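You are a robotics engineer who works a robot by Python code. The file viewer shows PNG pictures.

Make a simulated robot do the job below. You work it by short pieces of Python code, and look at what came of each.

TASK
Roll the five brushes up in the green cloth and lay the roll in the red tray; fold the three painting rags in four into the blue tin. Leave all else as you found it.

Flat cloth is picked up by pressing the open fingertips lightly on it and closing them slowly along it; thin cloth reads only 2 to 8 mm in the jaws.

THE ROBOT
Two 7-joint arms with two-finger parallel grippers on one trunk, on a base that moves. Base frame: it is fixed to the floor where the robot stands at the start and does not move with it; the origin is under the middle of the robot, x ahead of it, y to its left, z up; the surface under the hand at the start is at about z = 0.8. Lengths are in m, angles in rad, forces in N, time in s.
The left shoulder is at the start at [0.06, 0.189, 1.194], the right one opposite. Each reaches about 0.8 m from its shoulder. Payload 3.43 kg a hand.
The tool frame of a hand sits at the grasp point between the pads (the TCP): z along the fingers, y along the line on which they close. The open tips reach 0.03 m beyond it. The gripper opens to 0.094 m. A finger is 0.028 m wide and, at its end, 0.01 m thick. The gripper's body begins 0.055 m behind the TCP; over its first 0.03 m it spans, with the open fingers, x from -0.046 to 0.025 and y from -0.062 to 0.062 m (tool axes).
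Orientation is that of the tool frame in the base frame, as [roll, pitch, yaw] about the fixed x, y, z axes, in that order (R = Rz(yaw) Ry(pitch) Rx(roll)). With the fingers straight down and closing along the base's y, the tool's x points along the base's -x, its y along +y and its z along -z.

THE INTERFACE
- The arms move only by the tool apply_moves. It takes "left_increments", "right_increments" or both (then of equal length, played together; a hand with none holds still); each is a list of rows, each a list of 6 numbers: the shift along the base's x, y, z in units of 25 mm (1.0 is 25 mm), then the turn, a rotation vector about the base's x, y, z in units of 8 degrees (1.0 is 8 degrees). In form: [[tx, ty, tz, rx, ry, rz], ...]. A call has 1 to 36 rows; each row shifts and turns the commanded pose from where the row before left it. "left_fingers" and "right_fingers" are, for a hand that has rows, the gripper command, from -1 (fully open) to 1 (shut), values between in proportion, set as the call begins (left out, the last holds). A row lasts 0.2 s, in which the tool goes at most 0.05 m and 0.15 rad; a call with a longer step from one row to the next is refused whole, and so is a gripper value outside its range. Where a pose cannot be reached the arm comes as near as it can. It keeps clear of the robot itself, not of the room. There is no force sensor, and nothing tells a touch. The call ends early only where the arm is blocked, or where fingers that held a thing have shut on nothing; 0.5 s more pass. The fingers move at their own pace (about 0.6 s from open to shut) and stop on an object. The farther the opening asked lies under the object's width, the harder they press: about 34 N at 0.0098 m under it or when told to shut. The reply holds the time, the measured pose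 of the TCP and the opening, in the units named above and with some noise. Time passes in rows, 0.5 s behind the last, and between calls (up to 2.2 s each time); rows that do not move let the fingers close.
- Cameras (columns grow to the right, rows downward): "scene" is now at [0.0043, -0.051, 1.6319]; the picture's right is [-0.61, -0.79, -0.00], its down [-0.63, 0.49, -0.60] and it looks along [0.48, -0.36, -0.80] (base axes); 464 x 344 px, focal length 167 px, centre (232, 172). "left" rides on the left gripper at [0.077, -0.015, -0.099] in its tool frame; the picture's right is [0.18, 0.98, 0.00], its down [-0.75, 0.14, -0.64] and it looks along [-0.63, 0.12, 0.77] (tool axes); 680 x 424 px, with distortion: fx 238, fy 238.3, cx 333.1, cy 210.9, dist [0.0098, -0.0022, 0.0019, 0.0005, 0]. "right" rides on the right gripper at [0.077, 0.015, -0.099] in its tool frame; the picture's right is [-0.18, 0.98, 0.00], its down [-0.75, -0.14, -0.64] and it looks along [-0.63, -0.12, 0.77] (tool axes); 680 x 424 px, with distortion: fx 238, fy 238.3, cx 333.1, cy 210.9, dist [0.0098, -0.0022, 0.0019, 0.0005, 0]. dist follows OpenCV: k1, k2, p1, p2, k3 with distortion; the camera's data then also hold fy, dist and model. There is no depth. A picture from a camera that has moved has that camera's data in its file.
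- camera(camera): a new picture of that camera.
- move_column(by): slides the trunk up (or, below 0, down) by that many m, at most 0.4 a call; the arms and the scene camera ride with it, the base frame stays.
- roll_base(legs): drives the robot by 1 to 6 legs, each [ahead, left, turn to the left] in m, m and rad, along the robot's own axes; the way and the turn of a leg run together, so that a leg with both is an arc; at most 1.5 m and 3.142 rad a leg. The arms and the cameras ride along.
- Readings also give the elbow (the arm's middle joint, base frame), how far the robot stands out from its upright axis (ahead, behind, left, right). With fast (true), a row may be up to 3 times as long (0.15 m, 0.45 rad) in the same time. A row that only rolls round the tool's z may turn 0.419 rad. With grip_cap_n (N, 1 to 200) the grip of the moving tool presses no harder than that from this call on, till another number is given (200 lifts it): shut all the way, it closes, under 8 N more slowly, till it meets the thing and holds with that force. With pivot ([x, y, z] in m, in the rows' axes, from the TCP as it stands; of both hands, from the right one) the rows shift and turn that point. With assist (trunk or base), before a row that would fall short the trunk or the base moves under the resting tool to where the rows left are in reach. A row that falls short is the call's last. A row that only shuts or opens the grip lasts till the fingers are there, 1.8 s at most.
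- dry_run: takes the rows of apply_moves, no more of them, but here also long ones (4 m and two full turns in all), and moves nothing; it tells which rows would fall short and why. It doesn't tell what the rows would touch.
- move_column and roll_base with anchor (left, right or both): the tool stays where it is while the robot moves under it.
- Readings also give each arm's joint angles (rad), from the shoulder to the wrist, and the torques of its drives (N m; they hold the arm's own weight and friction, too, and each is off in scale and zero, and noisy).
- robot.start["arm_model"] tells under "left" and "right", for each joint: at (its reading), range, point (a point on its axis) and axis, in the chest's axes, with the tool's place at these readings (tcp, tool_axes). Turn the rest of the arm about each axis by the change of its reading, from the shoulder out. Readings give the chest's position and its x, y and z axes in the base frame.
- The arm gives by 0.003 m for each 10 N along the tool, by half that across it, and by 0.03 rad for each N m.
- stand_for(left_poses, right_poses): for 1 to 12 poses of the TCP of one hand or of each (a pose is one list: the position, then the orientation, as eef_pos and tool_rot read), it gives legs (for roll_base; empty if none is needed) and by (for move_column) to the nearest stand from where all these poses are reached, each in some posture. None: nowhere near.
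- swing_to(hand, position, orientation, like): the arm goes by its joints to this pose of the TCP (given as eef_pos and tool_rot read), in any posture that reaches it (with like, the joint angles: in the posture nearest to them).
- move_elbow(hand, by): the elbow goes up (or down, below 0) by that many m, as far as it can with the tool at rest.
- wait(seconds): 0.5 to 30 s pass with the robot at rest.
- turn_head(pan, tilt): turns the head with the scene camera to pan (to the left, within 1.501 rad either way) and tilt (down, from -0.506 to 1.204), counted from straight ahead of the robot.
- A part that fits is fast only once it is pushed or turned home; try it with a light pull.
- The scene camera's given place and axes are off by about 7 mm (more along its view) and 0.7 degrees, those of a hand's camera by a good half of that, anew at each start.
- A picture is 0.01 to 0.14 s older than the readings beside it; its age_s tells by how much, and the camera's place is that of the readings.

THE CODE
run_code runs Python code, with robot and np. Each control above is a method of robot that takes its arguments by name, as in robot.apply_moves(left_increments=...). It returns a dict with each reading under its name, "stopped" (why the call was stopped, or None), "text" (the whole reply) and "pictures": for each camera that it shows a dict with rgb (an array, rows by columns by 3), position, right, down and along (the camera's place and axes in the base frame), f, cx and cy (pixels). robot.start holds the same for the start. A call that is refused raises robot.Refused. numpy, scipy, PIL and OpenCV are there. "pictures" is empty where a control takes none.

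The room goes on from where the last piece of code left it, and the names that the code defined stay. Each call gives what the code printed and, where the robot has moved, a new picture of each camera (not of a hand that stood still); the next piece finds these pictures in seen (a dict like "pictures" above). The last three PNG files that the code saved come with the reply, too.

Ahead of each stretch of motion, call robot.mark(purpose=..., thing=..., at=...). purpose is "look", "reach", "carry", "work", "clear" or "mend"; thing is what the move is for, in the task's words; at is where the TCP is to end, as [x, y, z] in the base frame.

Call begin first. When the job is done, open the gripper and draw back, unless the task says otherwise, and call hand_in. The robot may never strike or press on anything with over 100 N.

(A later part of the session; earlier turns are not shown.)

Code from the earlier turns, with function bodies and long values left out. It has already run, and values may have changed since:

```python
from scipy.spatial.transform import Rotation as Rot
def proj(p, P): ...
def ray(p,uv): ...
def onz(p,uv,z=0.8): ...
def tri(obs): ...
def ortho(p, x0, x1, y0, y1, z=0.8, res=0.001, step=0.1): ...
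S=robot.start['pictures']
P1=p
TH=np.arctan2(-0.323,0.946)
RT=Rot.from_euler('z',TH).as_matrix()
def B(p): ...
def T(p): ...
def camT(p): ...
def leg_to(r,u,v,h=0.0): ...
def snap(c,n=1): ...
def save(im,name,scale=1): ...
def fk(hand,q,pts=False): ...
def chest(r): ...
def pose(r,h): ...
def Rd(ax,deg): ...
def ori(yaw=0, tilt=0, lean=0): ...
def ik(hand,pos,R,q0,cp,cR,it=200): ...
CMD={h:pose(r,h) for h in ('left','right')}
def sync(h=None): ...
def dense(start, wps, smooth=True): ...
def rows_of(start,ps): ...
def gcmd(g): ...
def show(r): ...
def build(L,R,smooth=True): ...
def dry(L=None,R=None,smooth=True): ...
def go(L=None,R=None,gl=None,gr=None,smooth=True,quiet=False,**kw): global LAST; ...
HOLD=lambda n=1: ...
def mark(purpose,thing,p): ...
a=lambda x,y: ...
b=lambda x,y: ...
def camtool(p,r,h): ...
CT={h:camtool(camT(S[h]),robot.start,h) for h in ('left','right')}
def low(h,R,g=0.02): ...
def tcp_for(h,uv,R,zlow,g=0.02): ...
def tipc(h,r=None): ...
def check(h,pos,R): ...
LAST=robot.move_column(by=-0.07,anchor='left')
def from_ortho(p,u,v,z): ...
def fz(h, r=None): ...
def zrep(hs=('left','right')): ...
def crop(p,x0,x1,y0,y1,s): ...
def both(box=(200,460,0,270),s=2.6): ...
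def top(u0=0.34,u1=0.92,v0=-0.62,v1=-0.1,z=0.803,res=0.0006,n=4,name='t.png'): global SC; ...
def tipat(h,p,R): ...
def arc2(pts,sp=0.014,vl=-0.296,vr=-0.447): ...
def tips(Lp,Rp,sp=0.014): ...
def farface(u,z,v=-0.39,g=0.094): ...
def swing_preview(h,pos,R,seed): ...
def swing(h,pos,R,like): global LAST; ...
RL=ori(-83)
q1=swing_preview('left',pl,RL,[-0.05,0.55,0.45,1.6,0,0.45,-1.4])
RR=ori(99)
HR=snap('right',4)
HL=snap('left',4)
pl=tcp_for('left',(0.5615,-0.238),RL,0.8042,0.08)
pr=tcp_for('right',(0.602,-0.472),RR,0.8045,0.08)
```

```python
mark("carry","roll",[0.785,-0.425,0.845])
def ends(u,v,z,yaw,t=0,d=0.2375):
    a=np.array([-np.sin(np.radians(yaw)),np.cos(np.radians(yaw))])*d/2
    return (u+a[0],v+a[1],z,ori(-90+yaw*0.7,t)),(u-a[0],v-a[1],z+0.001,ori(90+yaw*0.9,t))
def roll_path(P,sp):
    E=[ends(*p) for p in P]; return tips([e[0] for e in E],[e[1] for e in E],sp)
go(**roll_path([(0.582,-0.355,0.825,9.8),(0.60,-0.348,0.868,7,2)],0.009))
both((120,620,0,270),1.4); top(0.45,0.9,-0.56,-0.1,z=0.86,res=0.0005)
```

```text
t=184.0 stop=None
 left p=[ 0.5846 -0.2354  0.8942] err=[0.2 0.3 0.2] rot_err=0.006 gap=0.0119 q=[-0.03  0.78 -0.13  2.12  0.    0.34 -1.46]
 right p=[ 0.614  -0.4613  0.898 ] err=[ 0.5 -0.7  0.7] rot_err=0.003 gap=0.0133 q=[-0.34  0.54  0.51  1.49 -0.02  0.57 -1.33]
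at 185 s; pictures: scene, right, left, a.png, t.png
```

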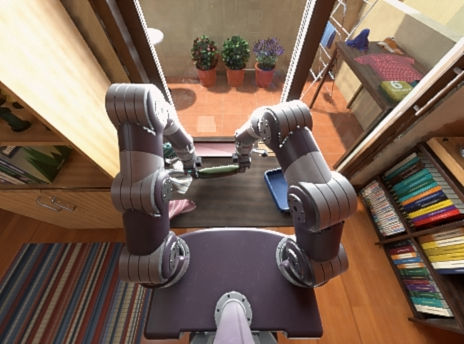

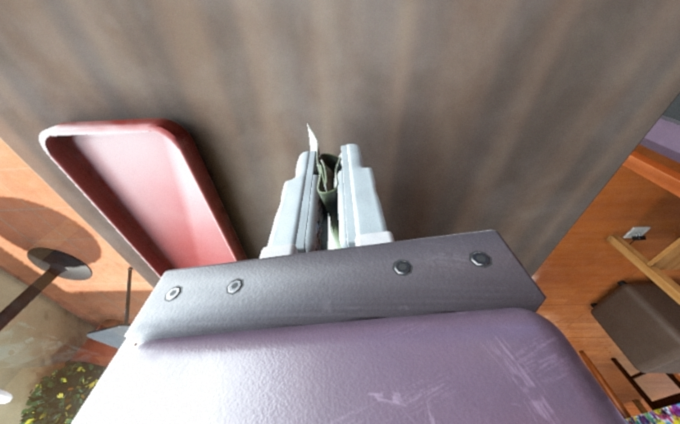

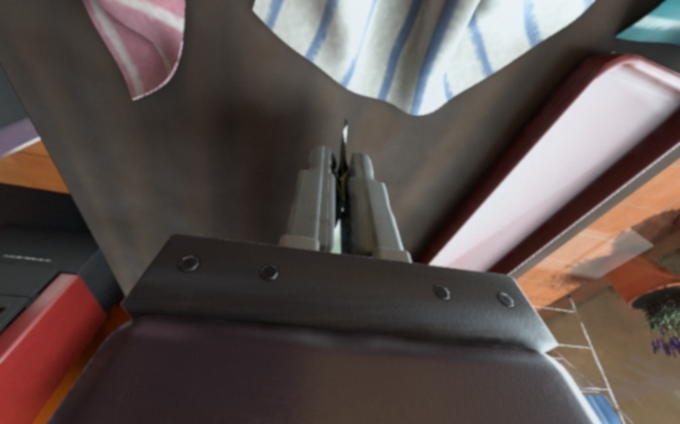

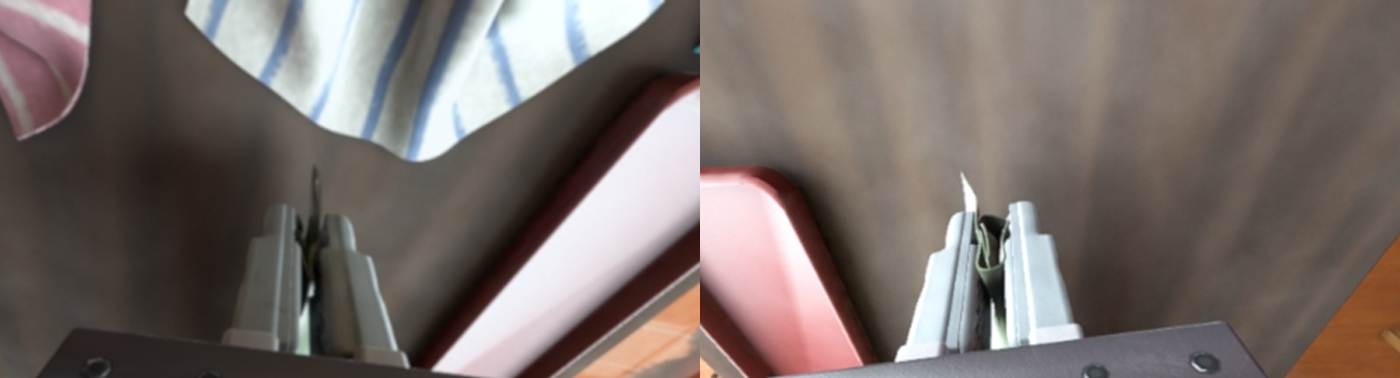

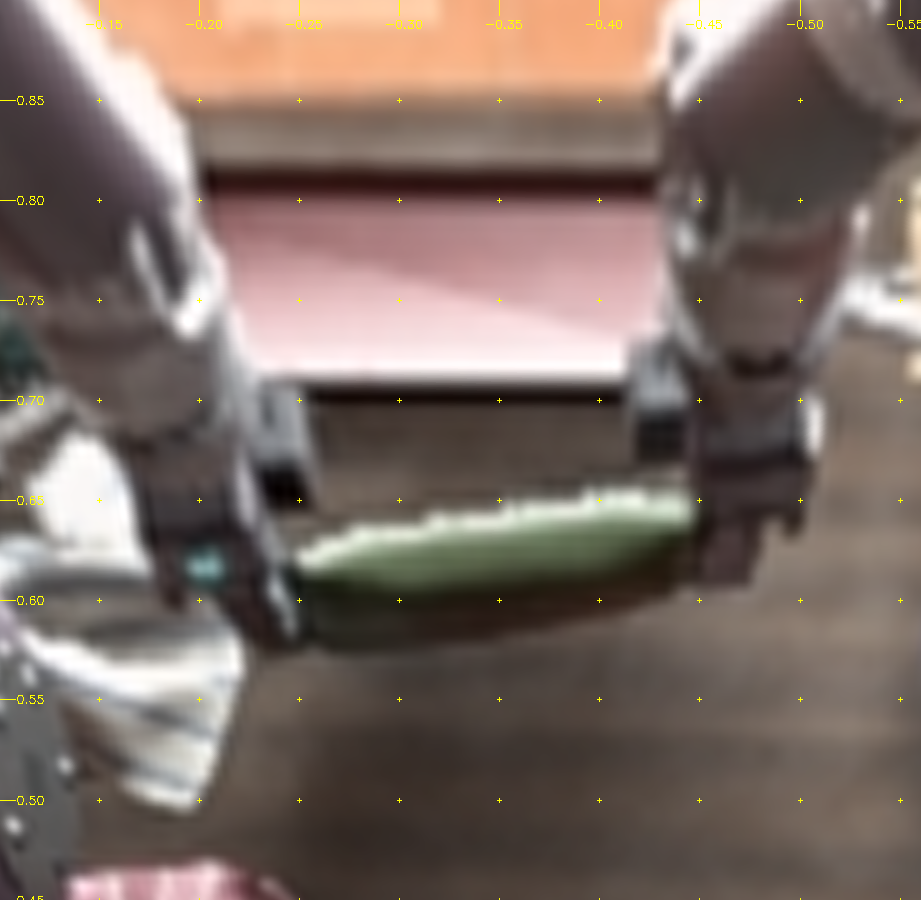

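```python
W=roll_path([(0.68,-0.318,0.866,2,6),(0.72,-0.308,0.856,0,8),(0.765,-0.306,0.850,0,11)],0.015)
W2=roll_path([(0.783,-0.306,0.833,0,12),(0.797,-0.306,0.819,0,13),(0.802,-0.306,0.8135,0,13)],0.007)
W={k:W[k]+W2[k] for k in W}
dry(**W); print(check('right',*W['R'][-1][:2]),check('left',*W['L'][-1][:2]))
```

```text
23 every row is in reach
(array([-0.33,  1.32,  0.13,  0.63, -0.09,  0.84, -1.19]), np.float64(0.0)) (array([ 0.06,  1.38, -0.28,  1.21,  0.02,  0.61, -1.64]), np.float64(0.0))
at 185 s; pictures: scene
```

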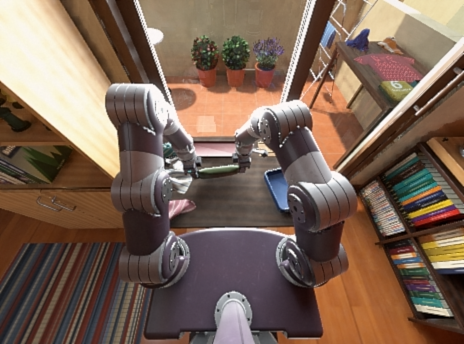

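```python
go(**W)
both((120,620,0,270),1.4); top(0.6,0.92,-0.56,-0.06,z=0.81,res=0.0005)
```

```text
t=190.3 stop=None
 left p=[ 0.7958 -0.1924  0.8407] err=[0.4 0.4 2. ] rot_err=0.004 gap=0.0104 q=[ 0.06  1.34 -0.23  1.19  0.02  0.62 -1.65]
 right p=[ 0.7963 -0.4196  0.8424] err=[ 0.1 -0.2  0.2] rot_err=0.004 gap=0.0133 q=[-0.33  1.31  0.13  0.65 -0.1   0.83 -1.19]
at 191 s; pictures: scene, right, left, a.png, t.png
```

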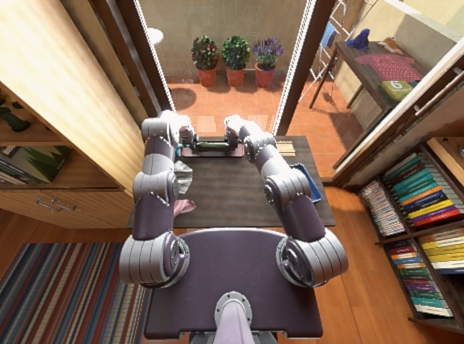

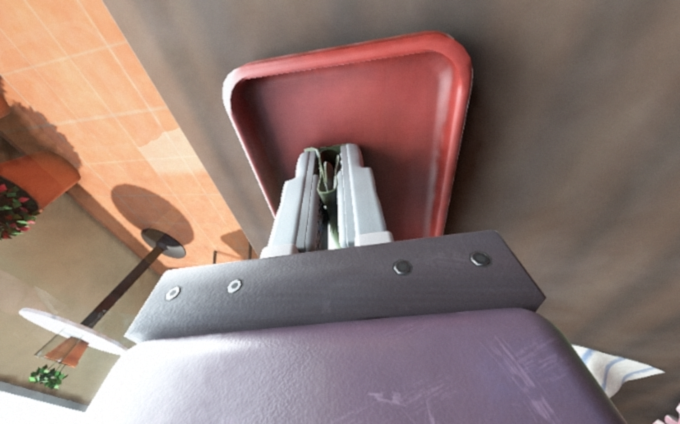

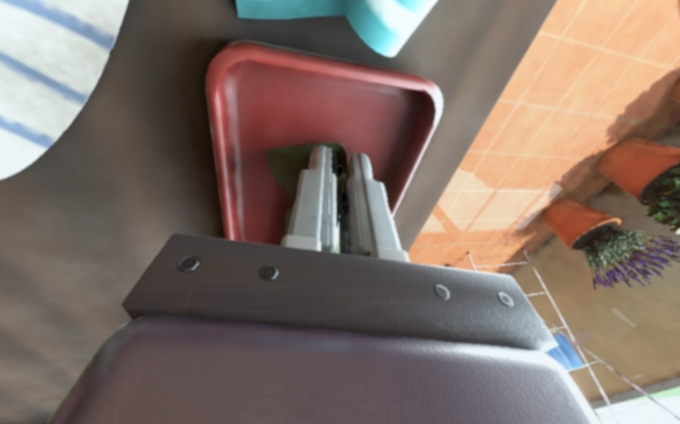

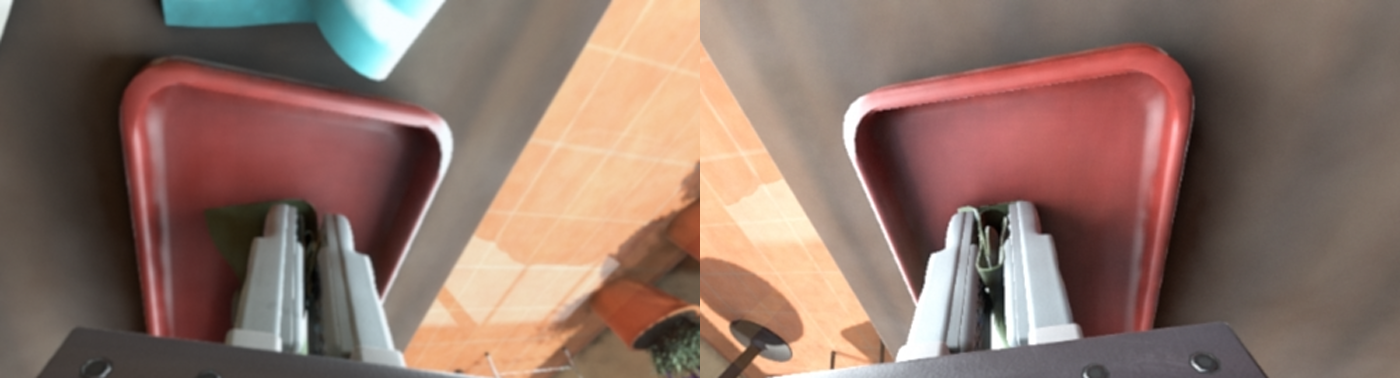

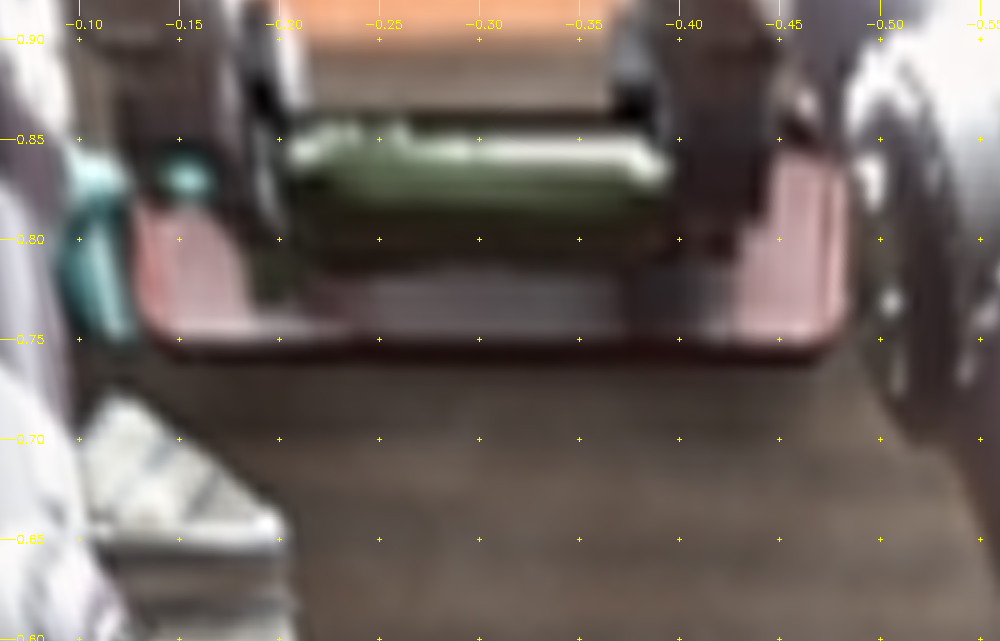

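```python
mark("clear","roll",[0.76,-0.45,0.93])
go(**roll_path([(0.799,-0.306,0.8145,0,13)],1),gl=0.036,gr=0.036,quiet=True)
W=tips([(0.797,-0.179,0.83,ori(-90,13)),(0.79,-0.165,0.87,ori(-90,13)),(0.775,-0.15,0.895,ori(-90,13))],
       [(0.797,-0.433,0.83,ori(90,13)),(0.79,-0.447,0.87,ori(90,13)),(0.765,-0.47,0.895,ori(90,13))],0.015)
go(**W)
HR=snap('right',4); HL=snap('left',4)
save(np.hstack([crop(HL,220,460,30,270,2.9),crop(HR,200,440,30,270,2.9)]),'a.png'); top(0.6,0.92,-0.56,-0.06,z=0.82,res=0.0005)
```

```text
t=194.5 stop=None
 left p=[ 0.7688 -0.1552  0.9208] err=[0.3 0.3 0.6] rot_err=0.005 gap=0.0364 q=[ 0.14  1.09 -0.23  1.41  0.05  0.65 -1.74]
 right p=[ 0.7598 -0.4646  0.9226] err=[ 0.6  0.1 -0.1] rot_err=0.003 gap=0.0364 q=[-0.27  0.86  0.3   1.04 -0.09  0.72 -1.24]
at 194 s; pictures: scene, right, left, a.png, t.png
```

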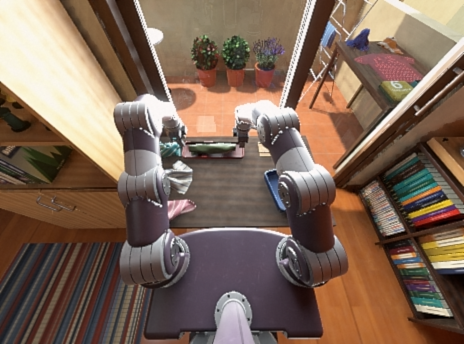

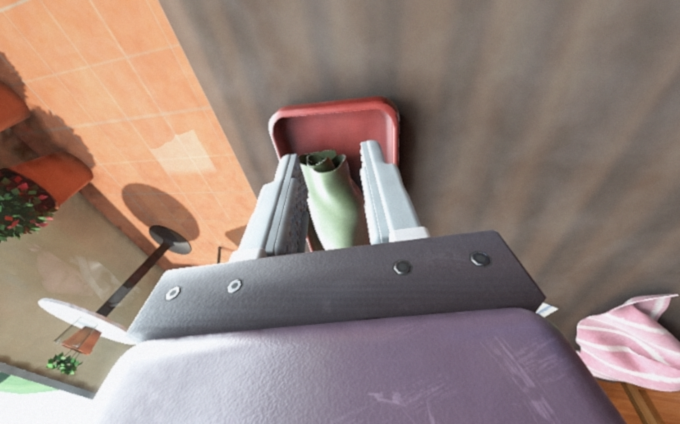

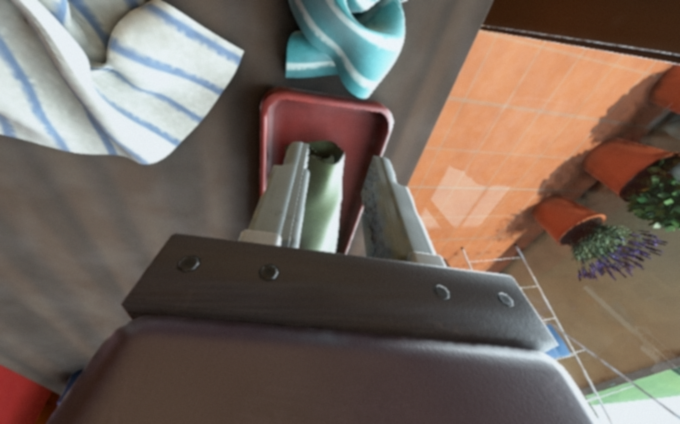

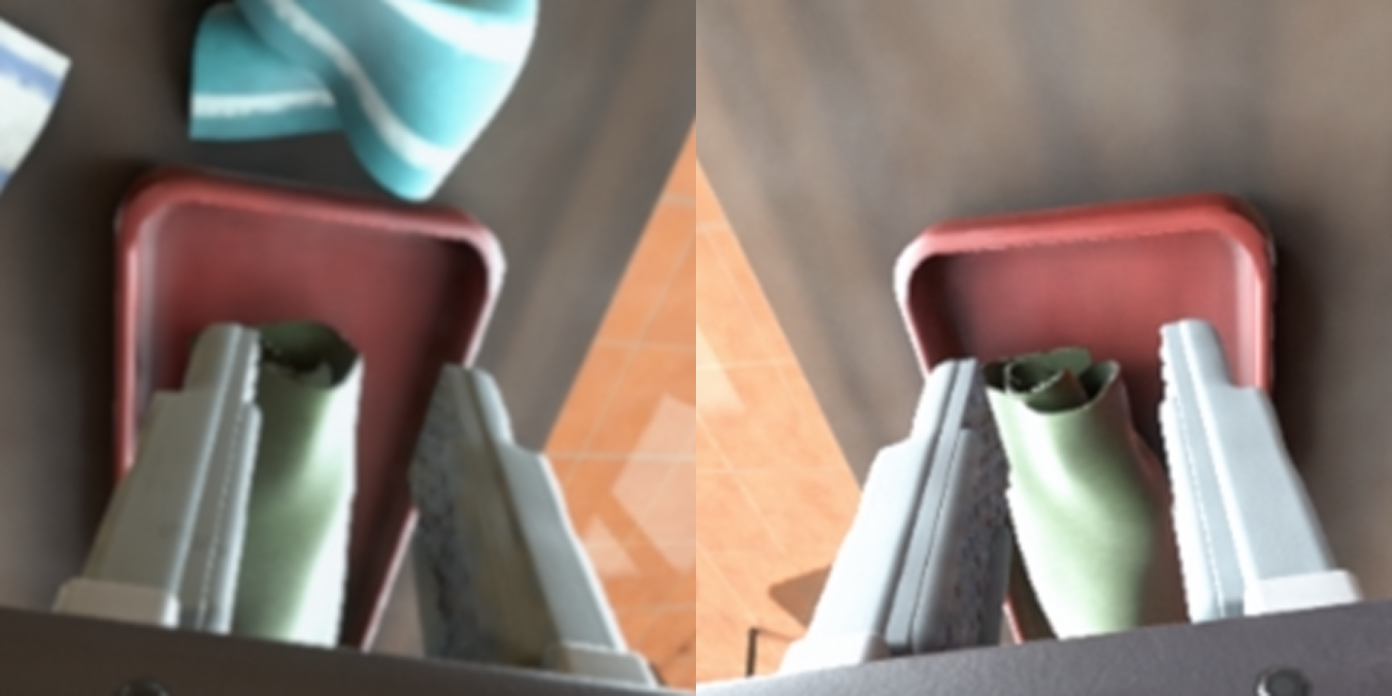

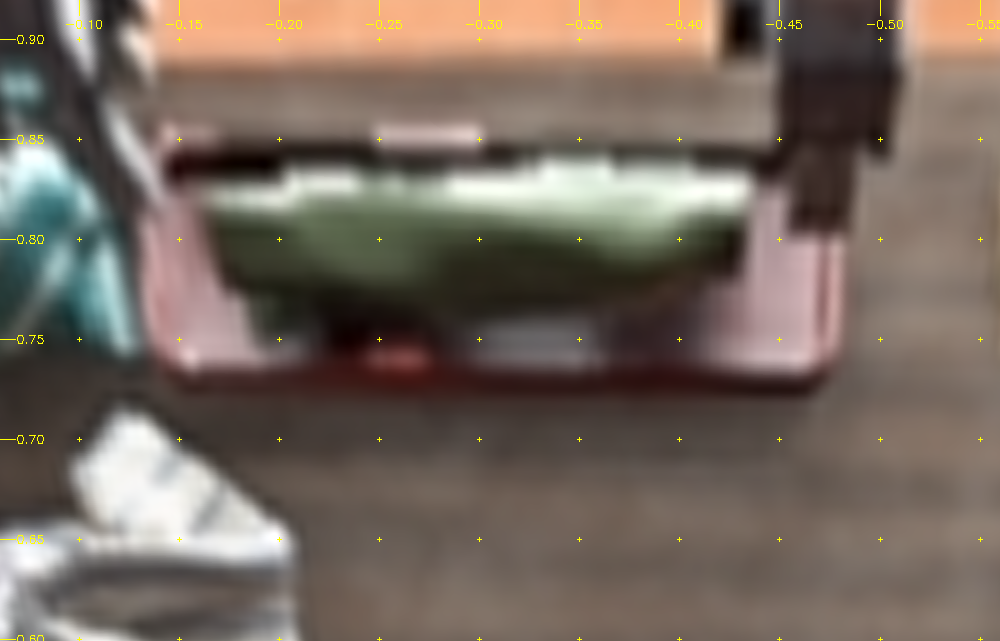

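```python
mark("reach","white rag",[0.53,-0.12,1.0])
W=dict(L=[([0.66,-0.15,0.98],ori(-50,5)),([0.535,-0.11,1.0],ori(0,0))],R=[([0.66,-0.42,0.97],ori(90,5,8),6),([0.58,-0.33,0.99],ori(90,0,18),7)])
dry(**W); go(**W,gl=0.094,gr=0.094)
HR=snap('right',4); HL=snap('left',4); HL1,HR1=HL,HR
save(ortho(HL,0.40,0.88,-0.30,0.08,z=0.812,res=0.0004,step=0.05),'a.png')
save(ortho(HR,0.34,0.88,-0.30,0.08,z=0.812,res=0.00045,step=0.05),'b.png')
```

```text
14 every row is in reach
t=197.7 stop=None
 left p=[ 0.5351 -0.1103  1.001 ] err=[ 0.1 -0.3  1. ] rot_err=0.005 gap=0.0940 q=[ 0.34  0.44 -0.1   2.17  0.    0.64 -0.34]
 right p=[ 0.5803 -0.3298  0.9901] err=[0.3 0.2 0.1] rot_err=0.006 gap=0.0936 q=[-0.52  0.39  0.45  1.48  0.44  0.7  -1.37]
at 198 s; pictures: scene, right, left, a.png, b.png
```

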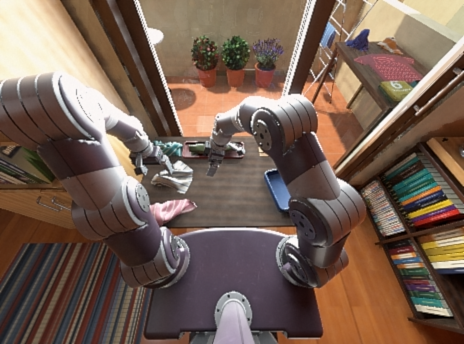

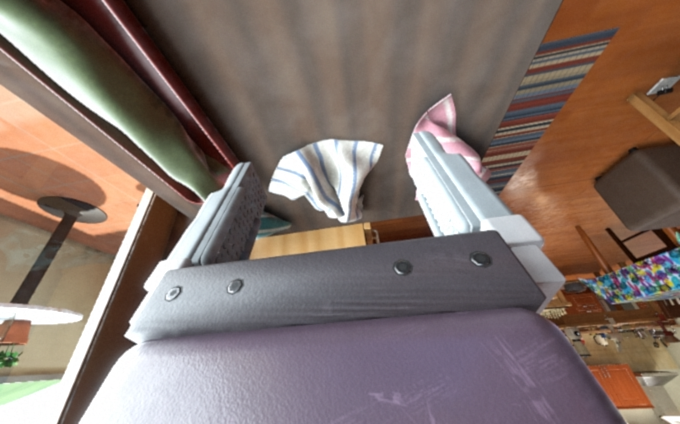

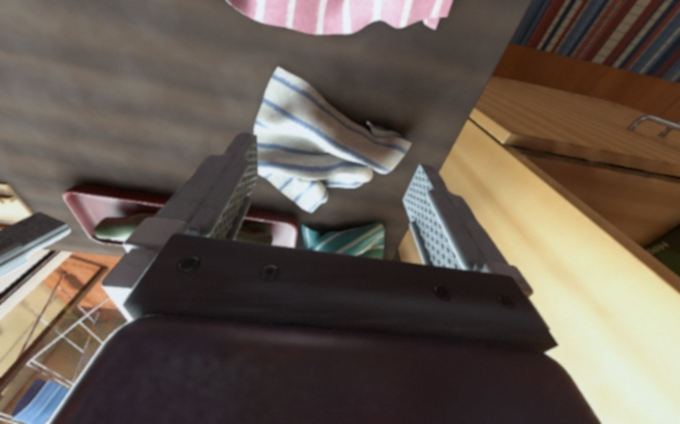

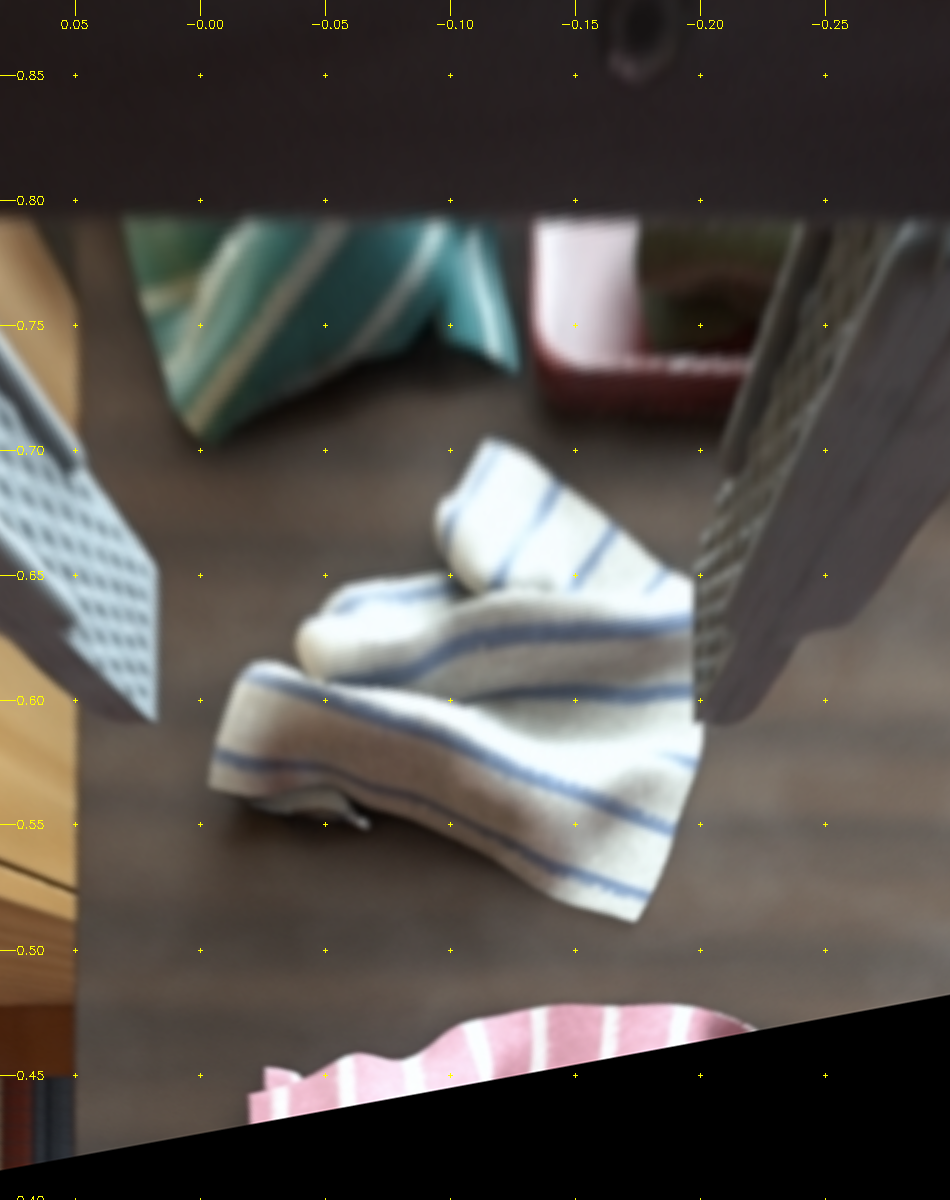

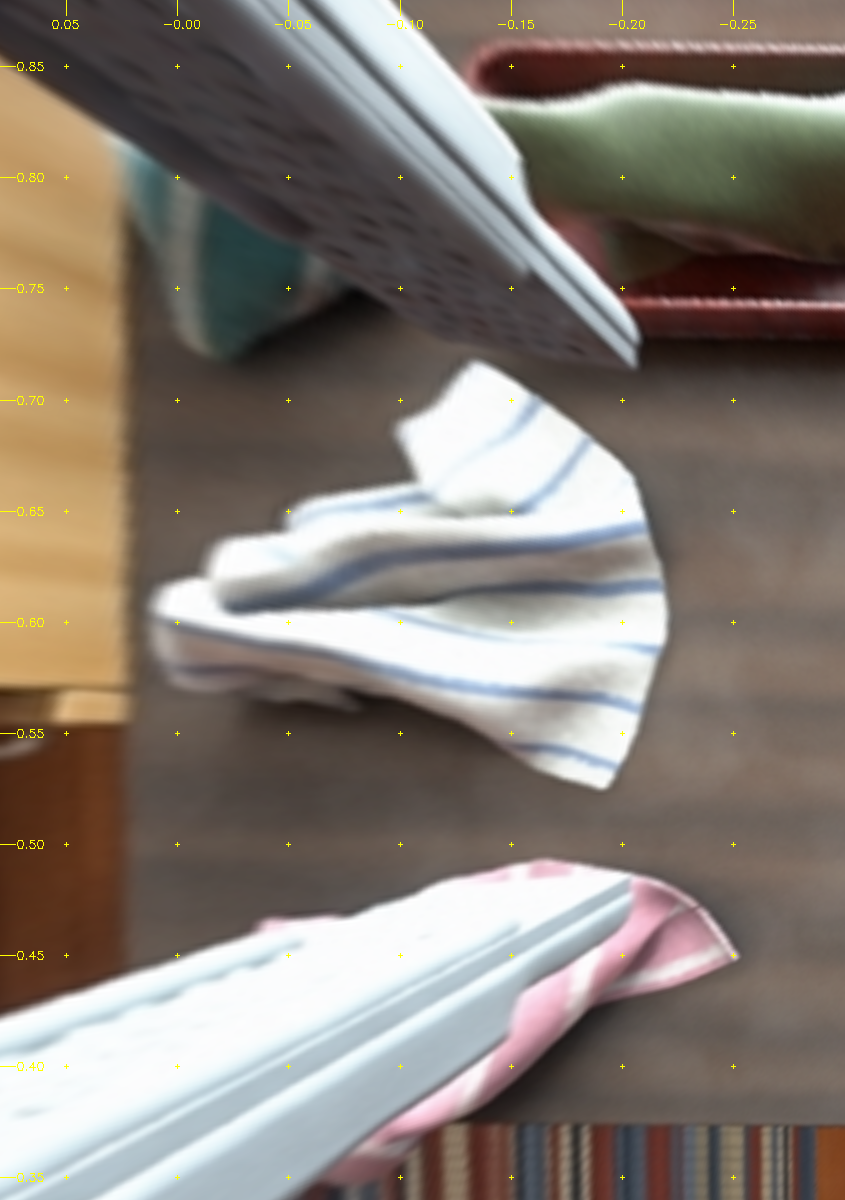

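```python
L0=camT(S['left'])
print(tri([(L0,(334,221)),(HL1,(470,117))]))
S0=camT(S['scene']); print(onz(S0,(583/3,708/3),0.0), onz(camT(P1),(478/3,732/3),0.0))
save(np.hstack([crop(L0,270,420,80,260,4),crop(HL1,420,570,40,220,4)]),'a.png')
```

```text
(array([0.54428944, 0.11791109, 0.7614473 ]), [array([-11.9, -16. ]), array([18.5, 11.8])])
[0.57749246 0.14377902 0.        ] [0.57024587 0.15228383 0.        ]
at 198 s; pictures: a.png
```

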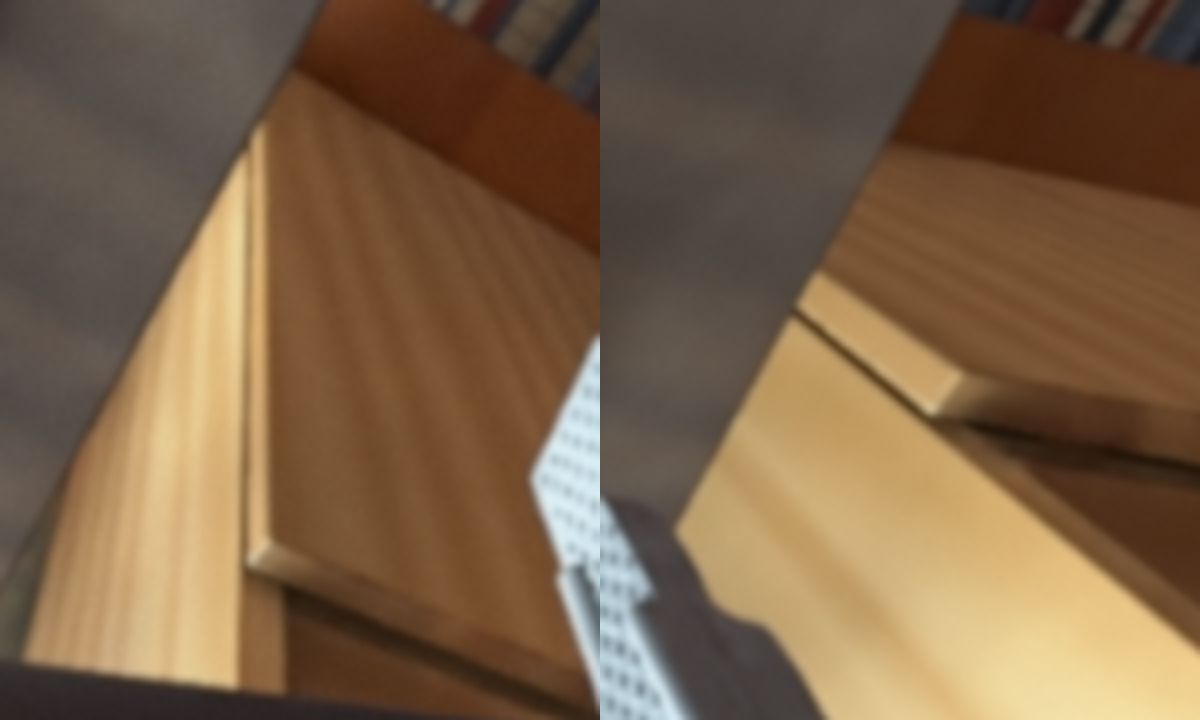

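```python
print(tri([(L0,(270+248/4,80+565/4)),(HL1,(420+333/4,40+415/4))]))
print(tri([(L0,(270+268/4,80+540/4)),(HL1,(420+363/4,40+370/4))]))
```

```text
(array([0.55696689, 0.14265436, 0.77339614]), [array([0.1, 0.2]), array([-0.1, -0.2])])
(array([0.54007658, 0.14148057, 0.77543439]), [array([-0. , -0.1]), array([0.1, 0.1])])
at 198 s; pictures: none, as the robot has not moved
```

```python
mark("reach","white rag, near corner",[0.54,-0.16,0.835])
LAST=robot.roll_base(legs=[leg_to(LAST,0.148,-0.322)]); sync()
print(LAST['stopped'],T([*LAST['robot x, y, heading'][:2],0]), LAST['robot x, y, heading'][2]-TH)
RA=ori(-19)
W=dict(L=[([0.50,0.02,1.03],ori(-10),0.02)],R=[([0.57,-0.24,0.95],ori(35,0,5)),(tipat('right',(0.54,-0.165,0.86),RA),RA)])
dry(**W)
```

```text
None [ 0.14628663 -0.32538616  0.        ] -0.0019733955817494153
16 every row is in reach
at 199 s; pictures: scene, right, left
```

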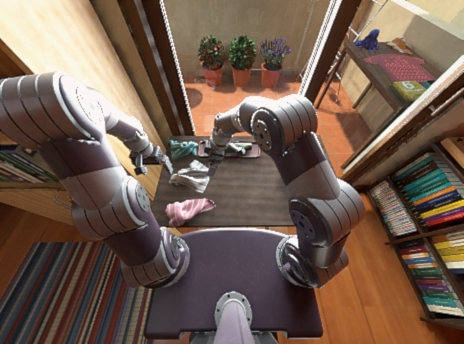

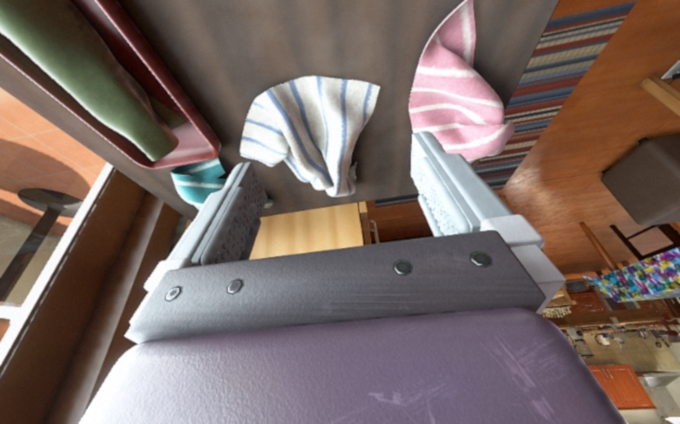

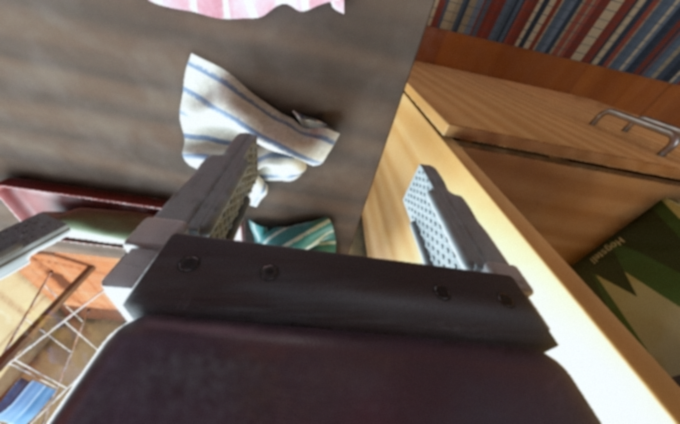

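```python
HR2=snap('right',4); SC2=snap('scene',4)
go(**W,gr=0.039)
HR=snap('right',4)
save(ortho(HR,0.46,0.74,-0.26,0.02,z=0.804,res=0.0003,step=0.02),'b.png')
save(ortho(HR2,0.33,0.88,-0.30,0.08,z=0.812,res=0.00045,step=0.05),'a.png')
```

```text
t=202.9 stop=None
 left p=[0.5005 0.018  1.0307] err=[ 0.5 -2.   0.7] rot_err=0.004 gap=0.0940 q=[ 0.48  0.35 -0.12  2.2  -0.    0.72 -0.65]
 right p=[ 0.5452 -0.1687  0.8883] err=[ 0.3 -1.4 -0. ] rot_err=0.005 gap=0.0385 q=[-0.8   0.79  0.34  1.26 -0.01  0.75  1.13]
at 203 s; pictures: scene, right, left, b.png, a.png
```

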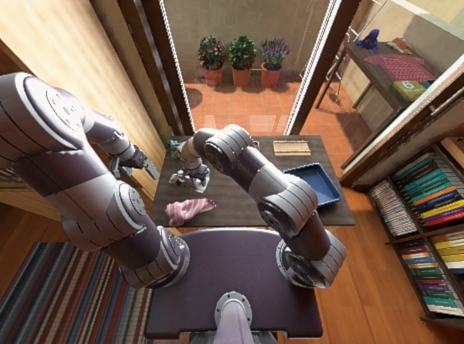

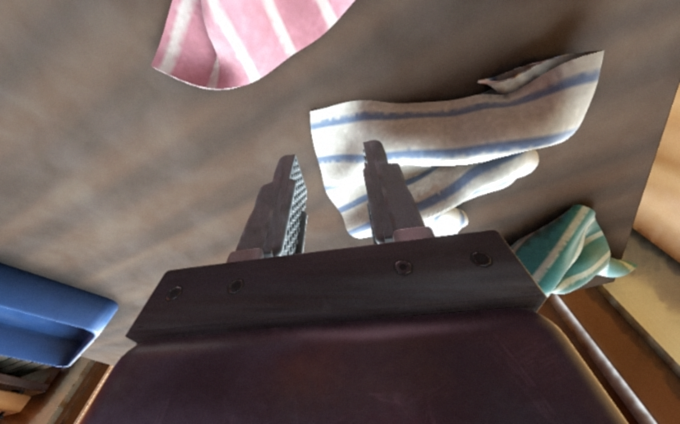

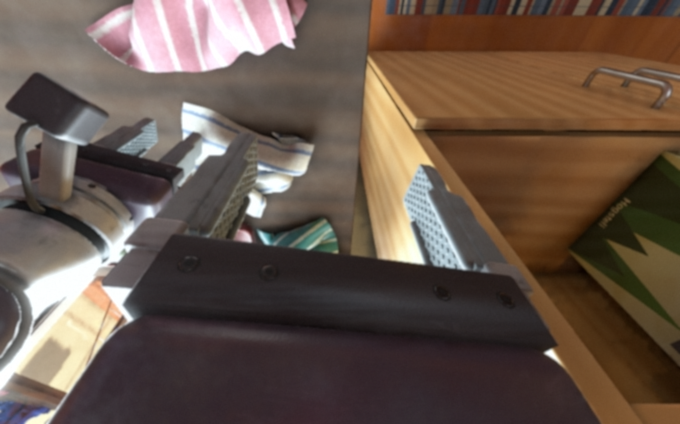

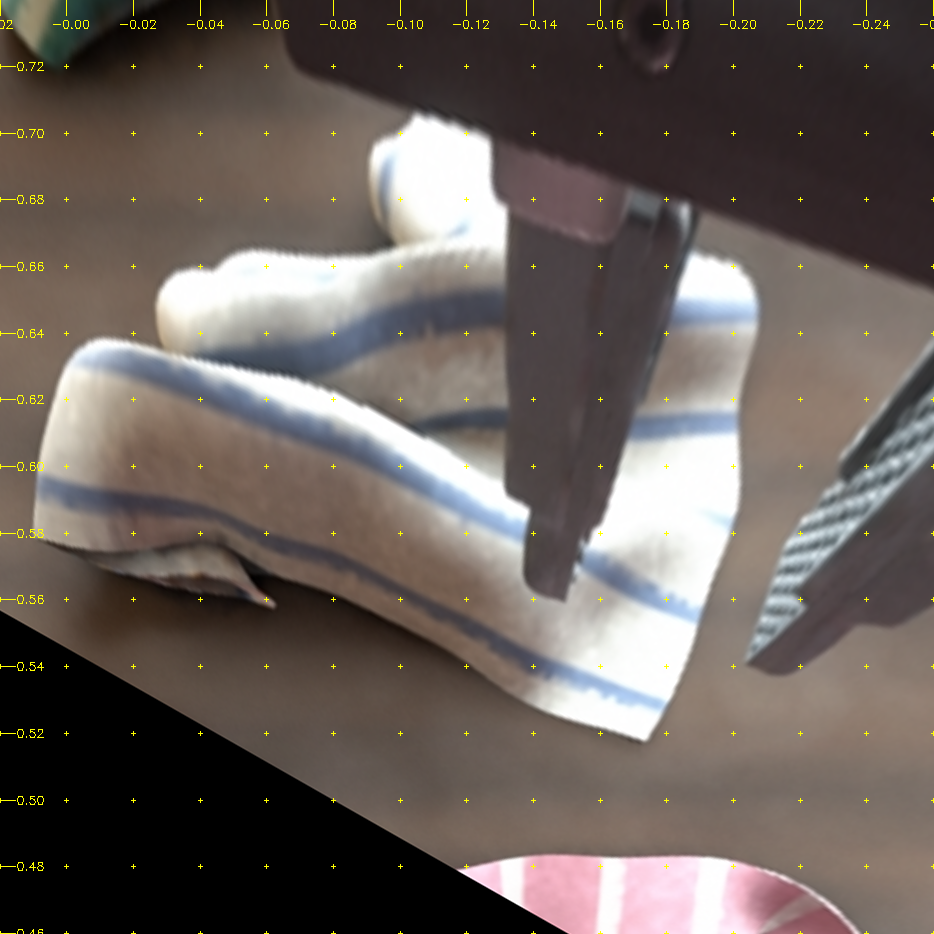

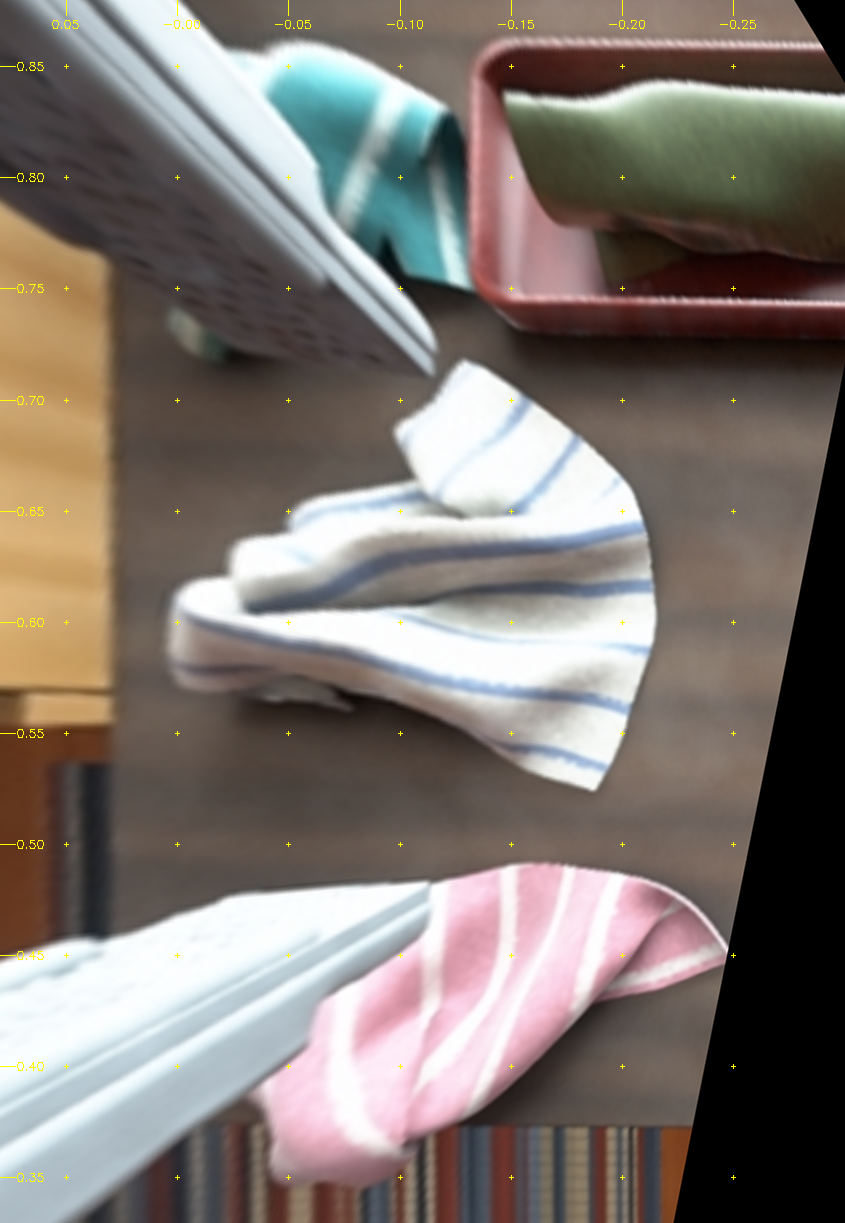

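```python
def pinch(h,uv,R,z=0.8025,g=0.039,thing='rag corner',press=0.003):
    k='L' if h=='left' else 'R'; gk='gl' if h=='left' else 'gr'
    p=tcp_for(h,uv,R,z,g); mark("reach",thing,p)
    go(**{k:[(p+[0,0,0.014],R,0.016),(p+[0,0,0.005],R,0.006),(p,R,0.003)]},quiet=True); zrep([h])
    e=pose(LAST,h)[0][2]-p[2]
    if e<press-0.0012 or e>press+0.002:
        p=p+[0,0,e-press]; go(**{k:[(p,R,1)]},quiet=True); zrep([h])
def shut(hs,n=5):
    a={}
    for h in hs: a['L' if h=='left' else 'R']=HOLD(n); a['gl' if h=='left' else 'gr']=0.0
    go(**a,grip_cap_n=7.5,quiet=True)
    for k in ('L','R'):
        if k in a: a[k]=HOLD(1)
    go(**a,grip_cap_n=25)
RA=ori(-22)
pinch('right',(0.5425,-0.1555),RA,thing='white rag, near corner')
shut(['right'])
save(crop(snap('right',2),200,480,20,270,3.5),'a.png')
```

```text
right low cmd 0.8025 meas 0.8060 (array([-0.49, -0.36, -0.2 ]), array([-11.37,  -7.5 ,  -3.25]))
t=208.6 stop=None
 left p=[0.5    0.0183 1.0309] err=[-0.  -1.7  0.9] rot_err=0.004 gap=0.0940 q=[ 0.48  0.35 -0.12  2.2  -0.    0.72 -0.65]
 right p=[ 0.5477 -0.1591  0.8344] err=[ 0.5 -1.   3.6] rot_err=0.007 gap=0.0022 q=[-0.81  0.94  0.35  1.16 -0.01  0.69  1.2 ]
at 209 s; pictures: scene, right, a.png
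```

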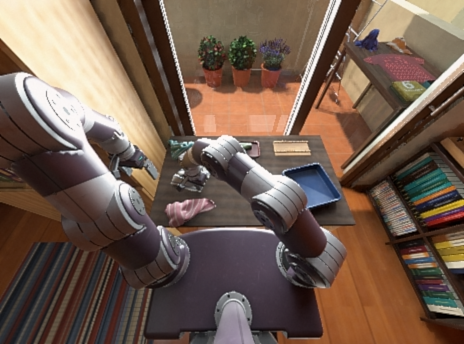

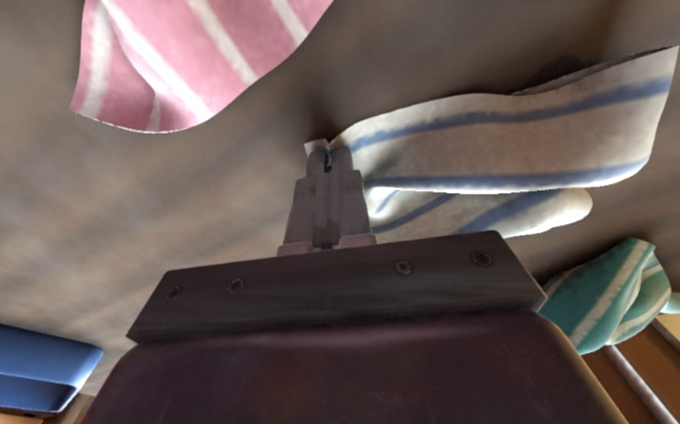

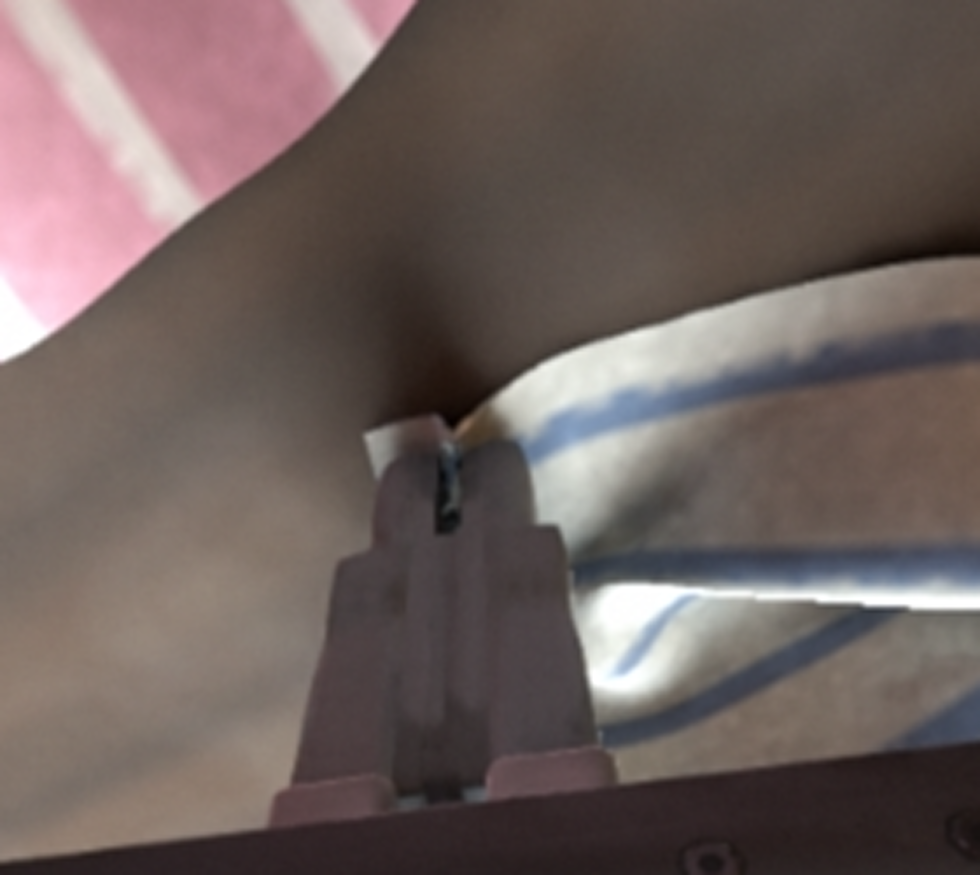

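```python
mark("carry","white rag, to the clear middle",[0.55,-0.43,0.85])
def TP(h,p,R,sp=0.03): return (tipat(h,p,R),R,sp)
W=dict(R=[TP('right',(0.543,-0.17,0.822),ori(-20),0.012),TP('right',(0.55,-0.43,0.822),ori(35),0.022)],
       L=HOLD(4)+[TP('left',(0.60,-0.15,0.93),ori(-80),12)])
go(**W,gl=0.039)
HL=snap('left',4)
save(ortho(HL,0.42,0.76,-0.48,-0.08,z=0.805,res=0.00035,step=0.02),'a.png'); top(0.36,0.8,-0.56,-0.06,z=0.805,res=0.0005)
```

```text
t=212.5 stop=None
 left p=[ 0.6002 -0.157   0.9565] err=[-0.  -1.4  0.5] rot_err=0.004 gap=0.0400 q=[-0.05  0.62 -0.05  1.96  0.    0.61 -1.34]
 right p=[ 0.5547 -0.4303  0.8503] err=[-0.  -2.8  0. ] rot_err=0.004 gap=0.0018 q=[-0.24  0.5   0.61  1.7  -0.01  0.34 -0.36]
at 212 s; pictures: scene, right, left, a.png, t.png
```

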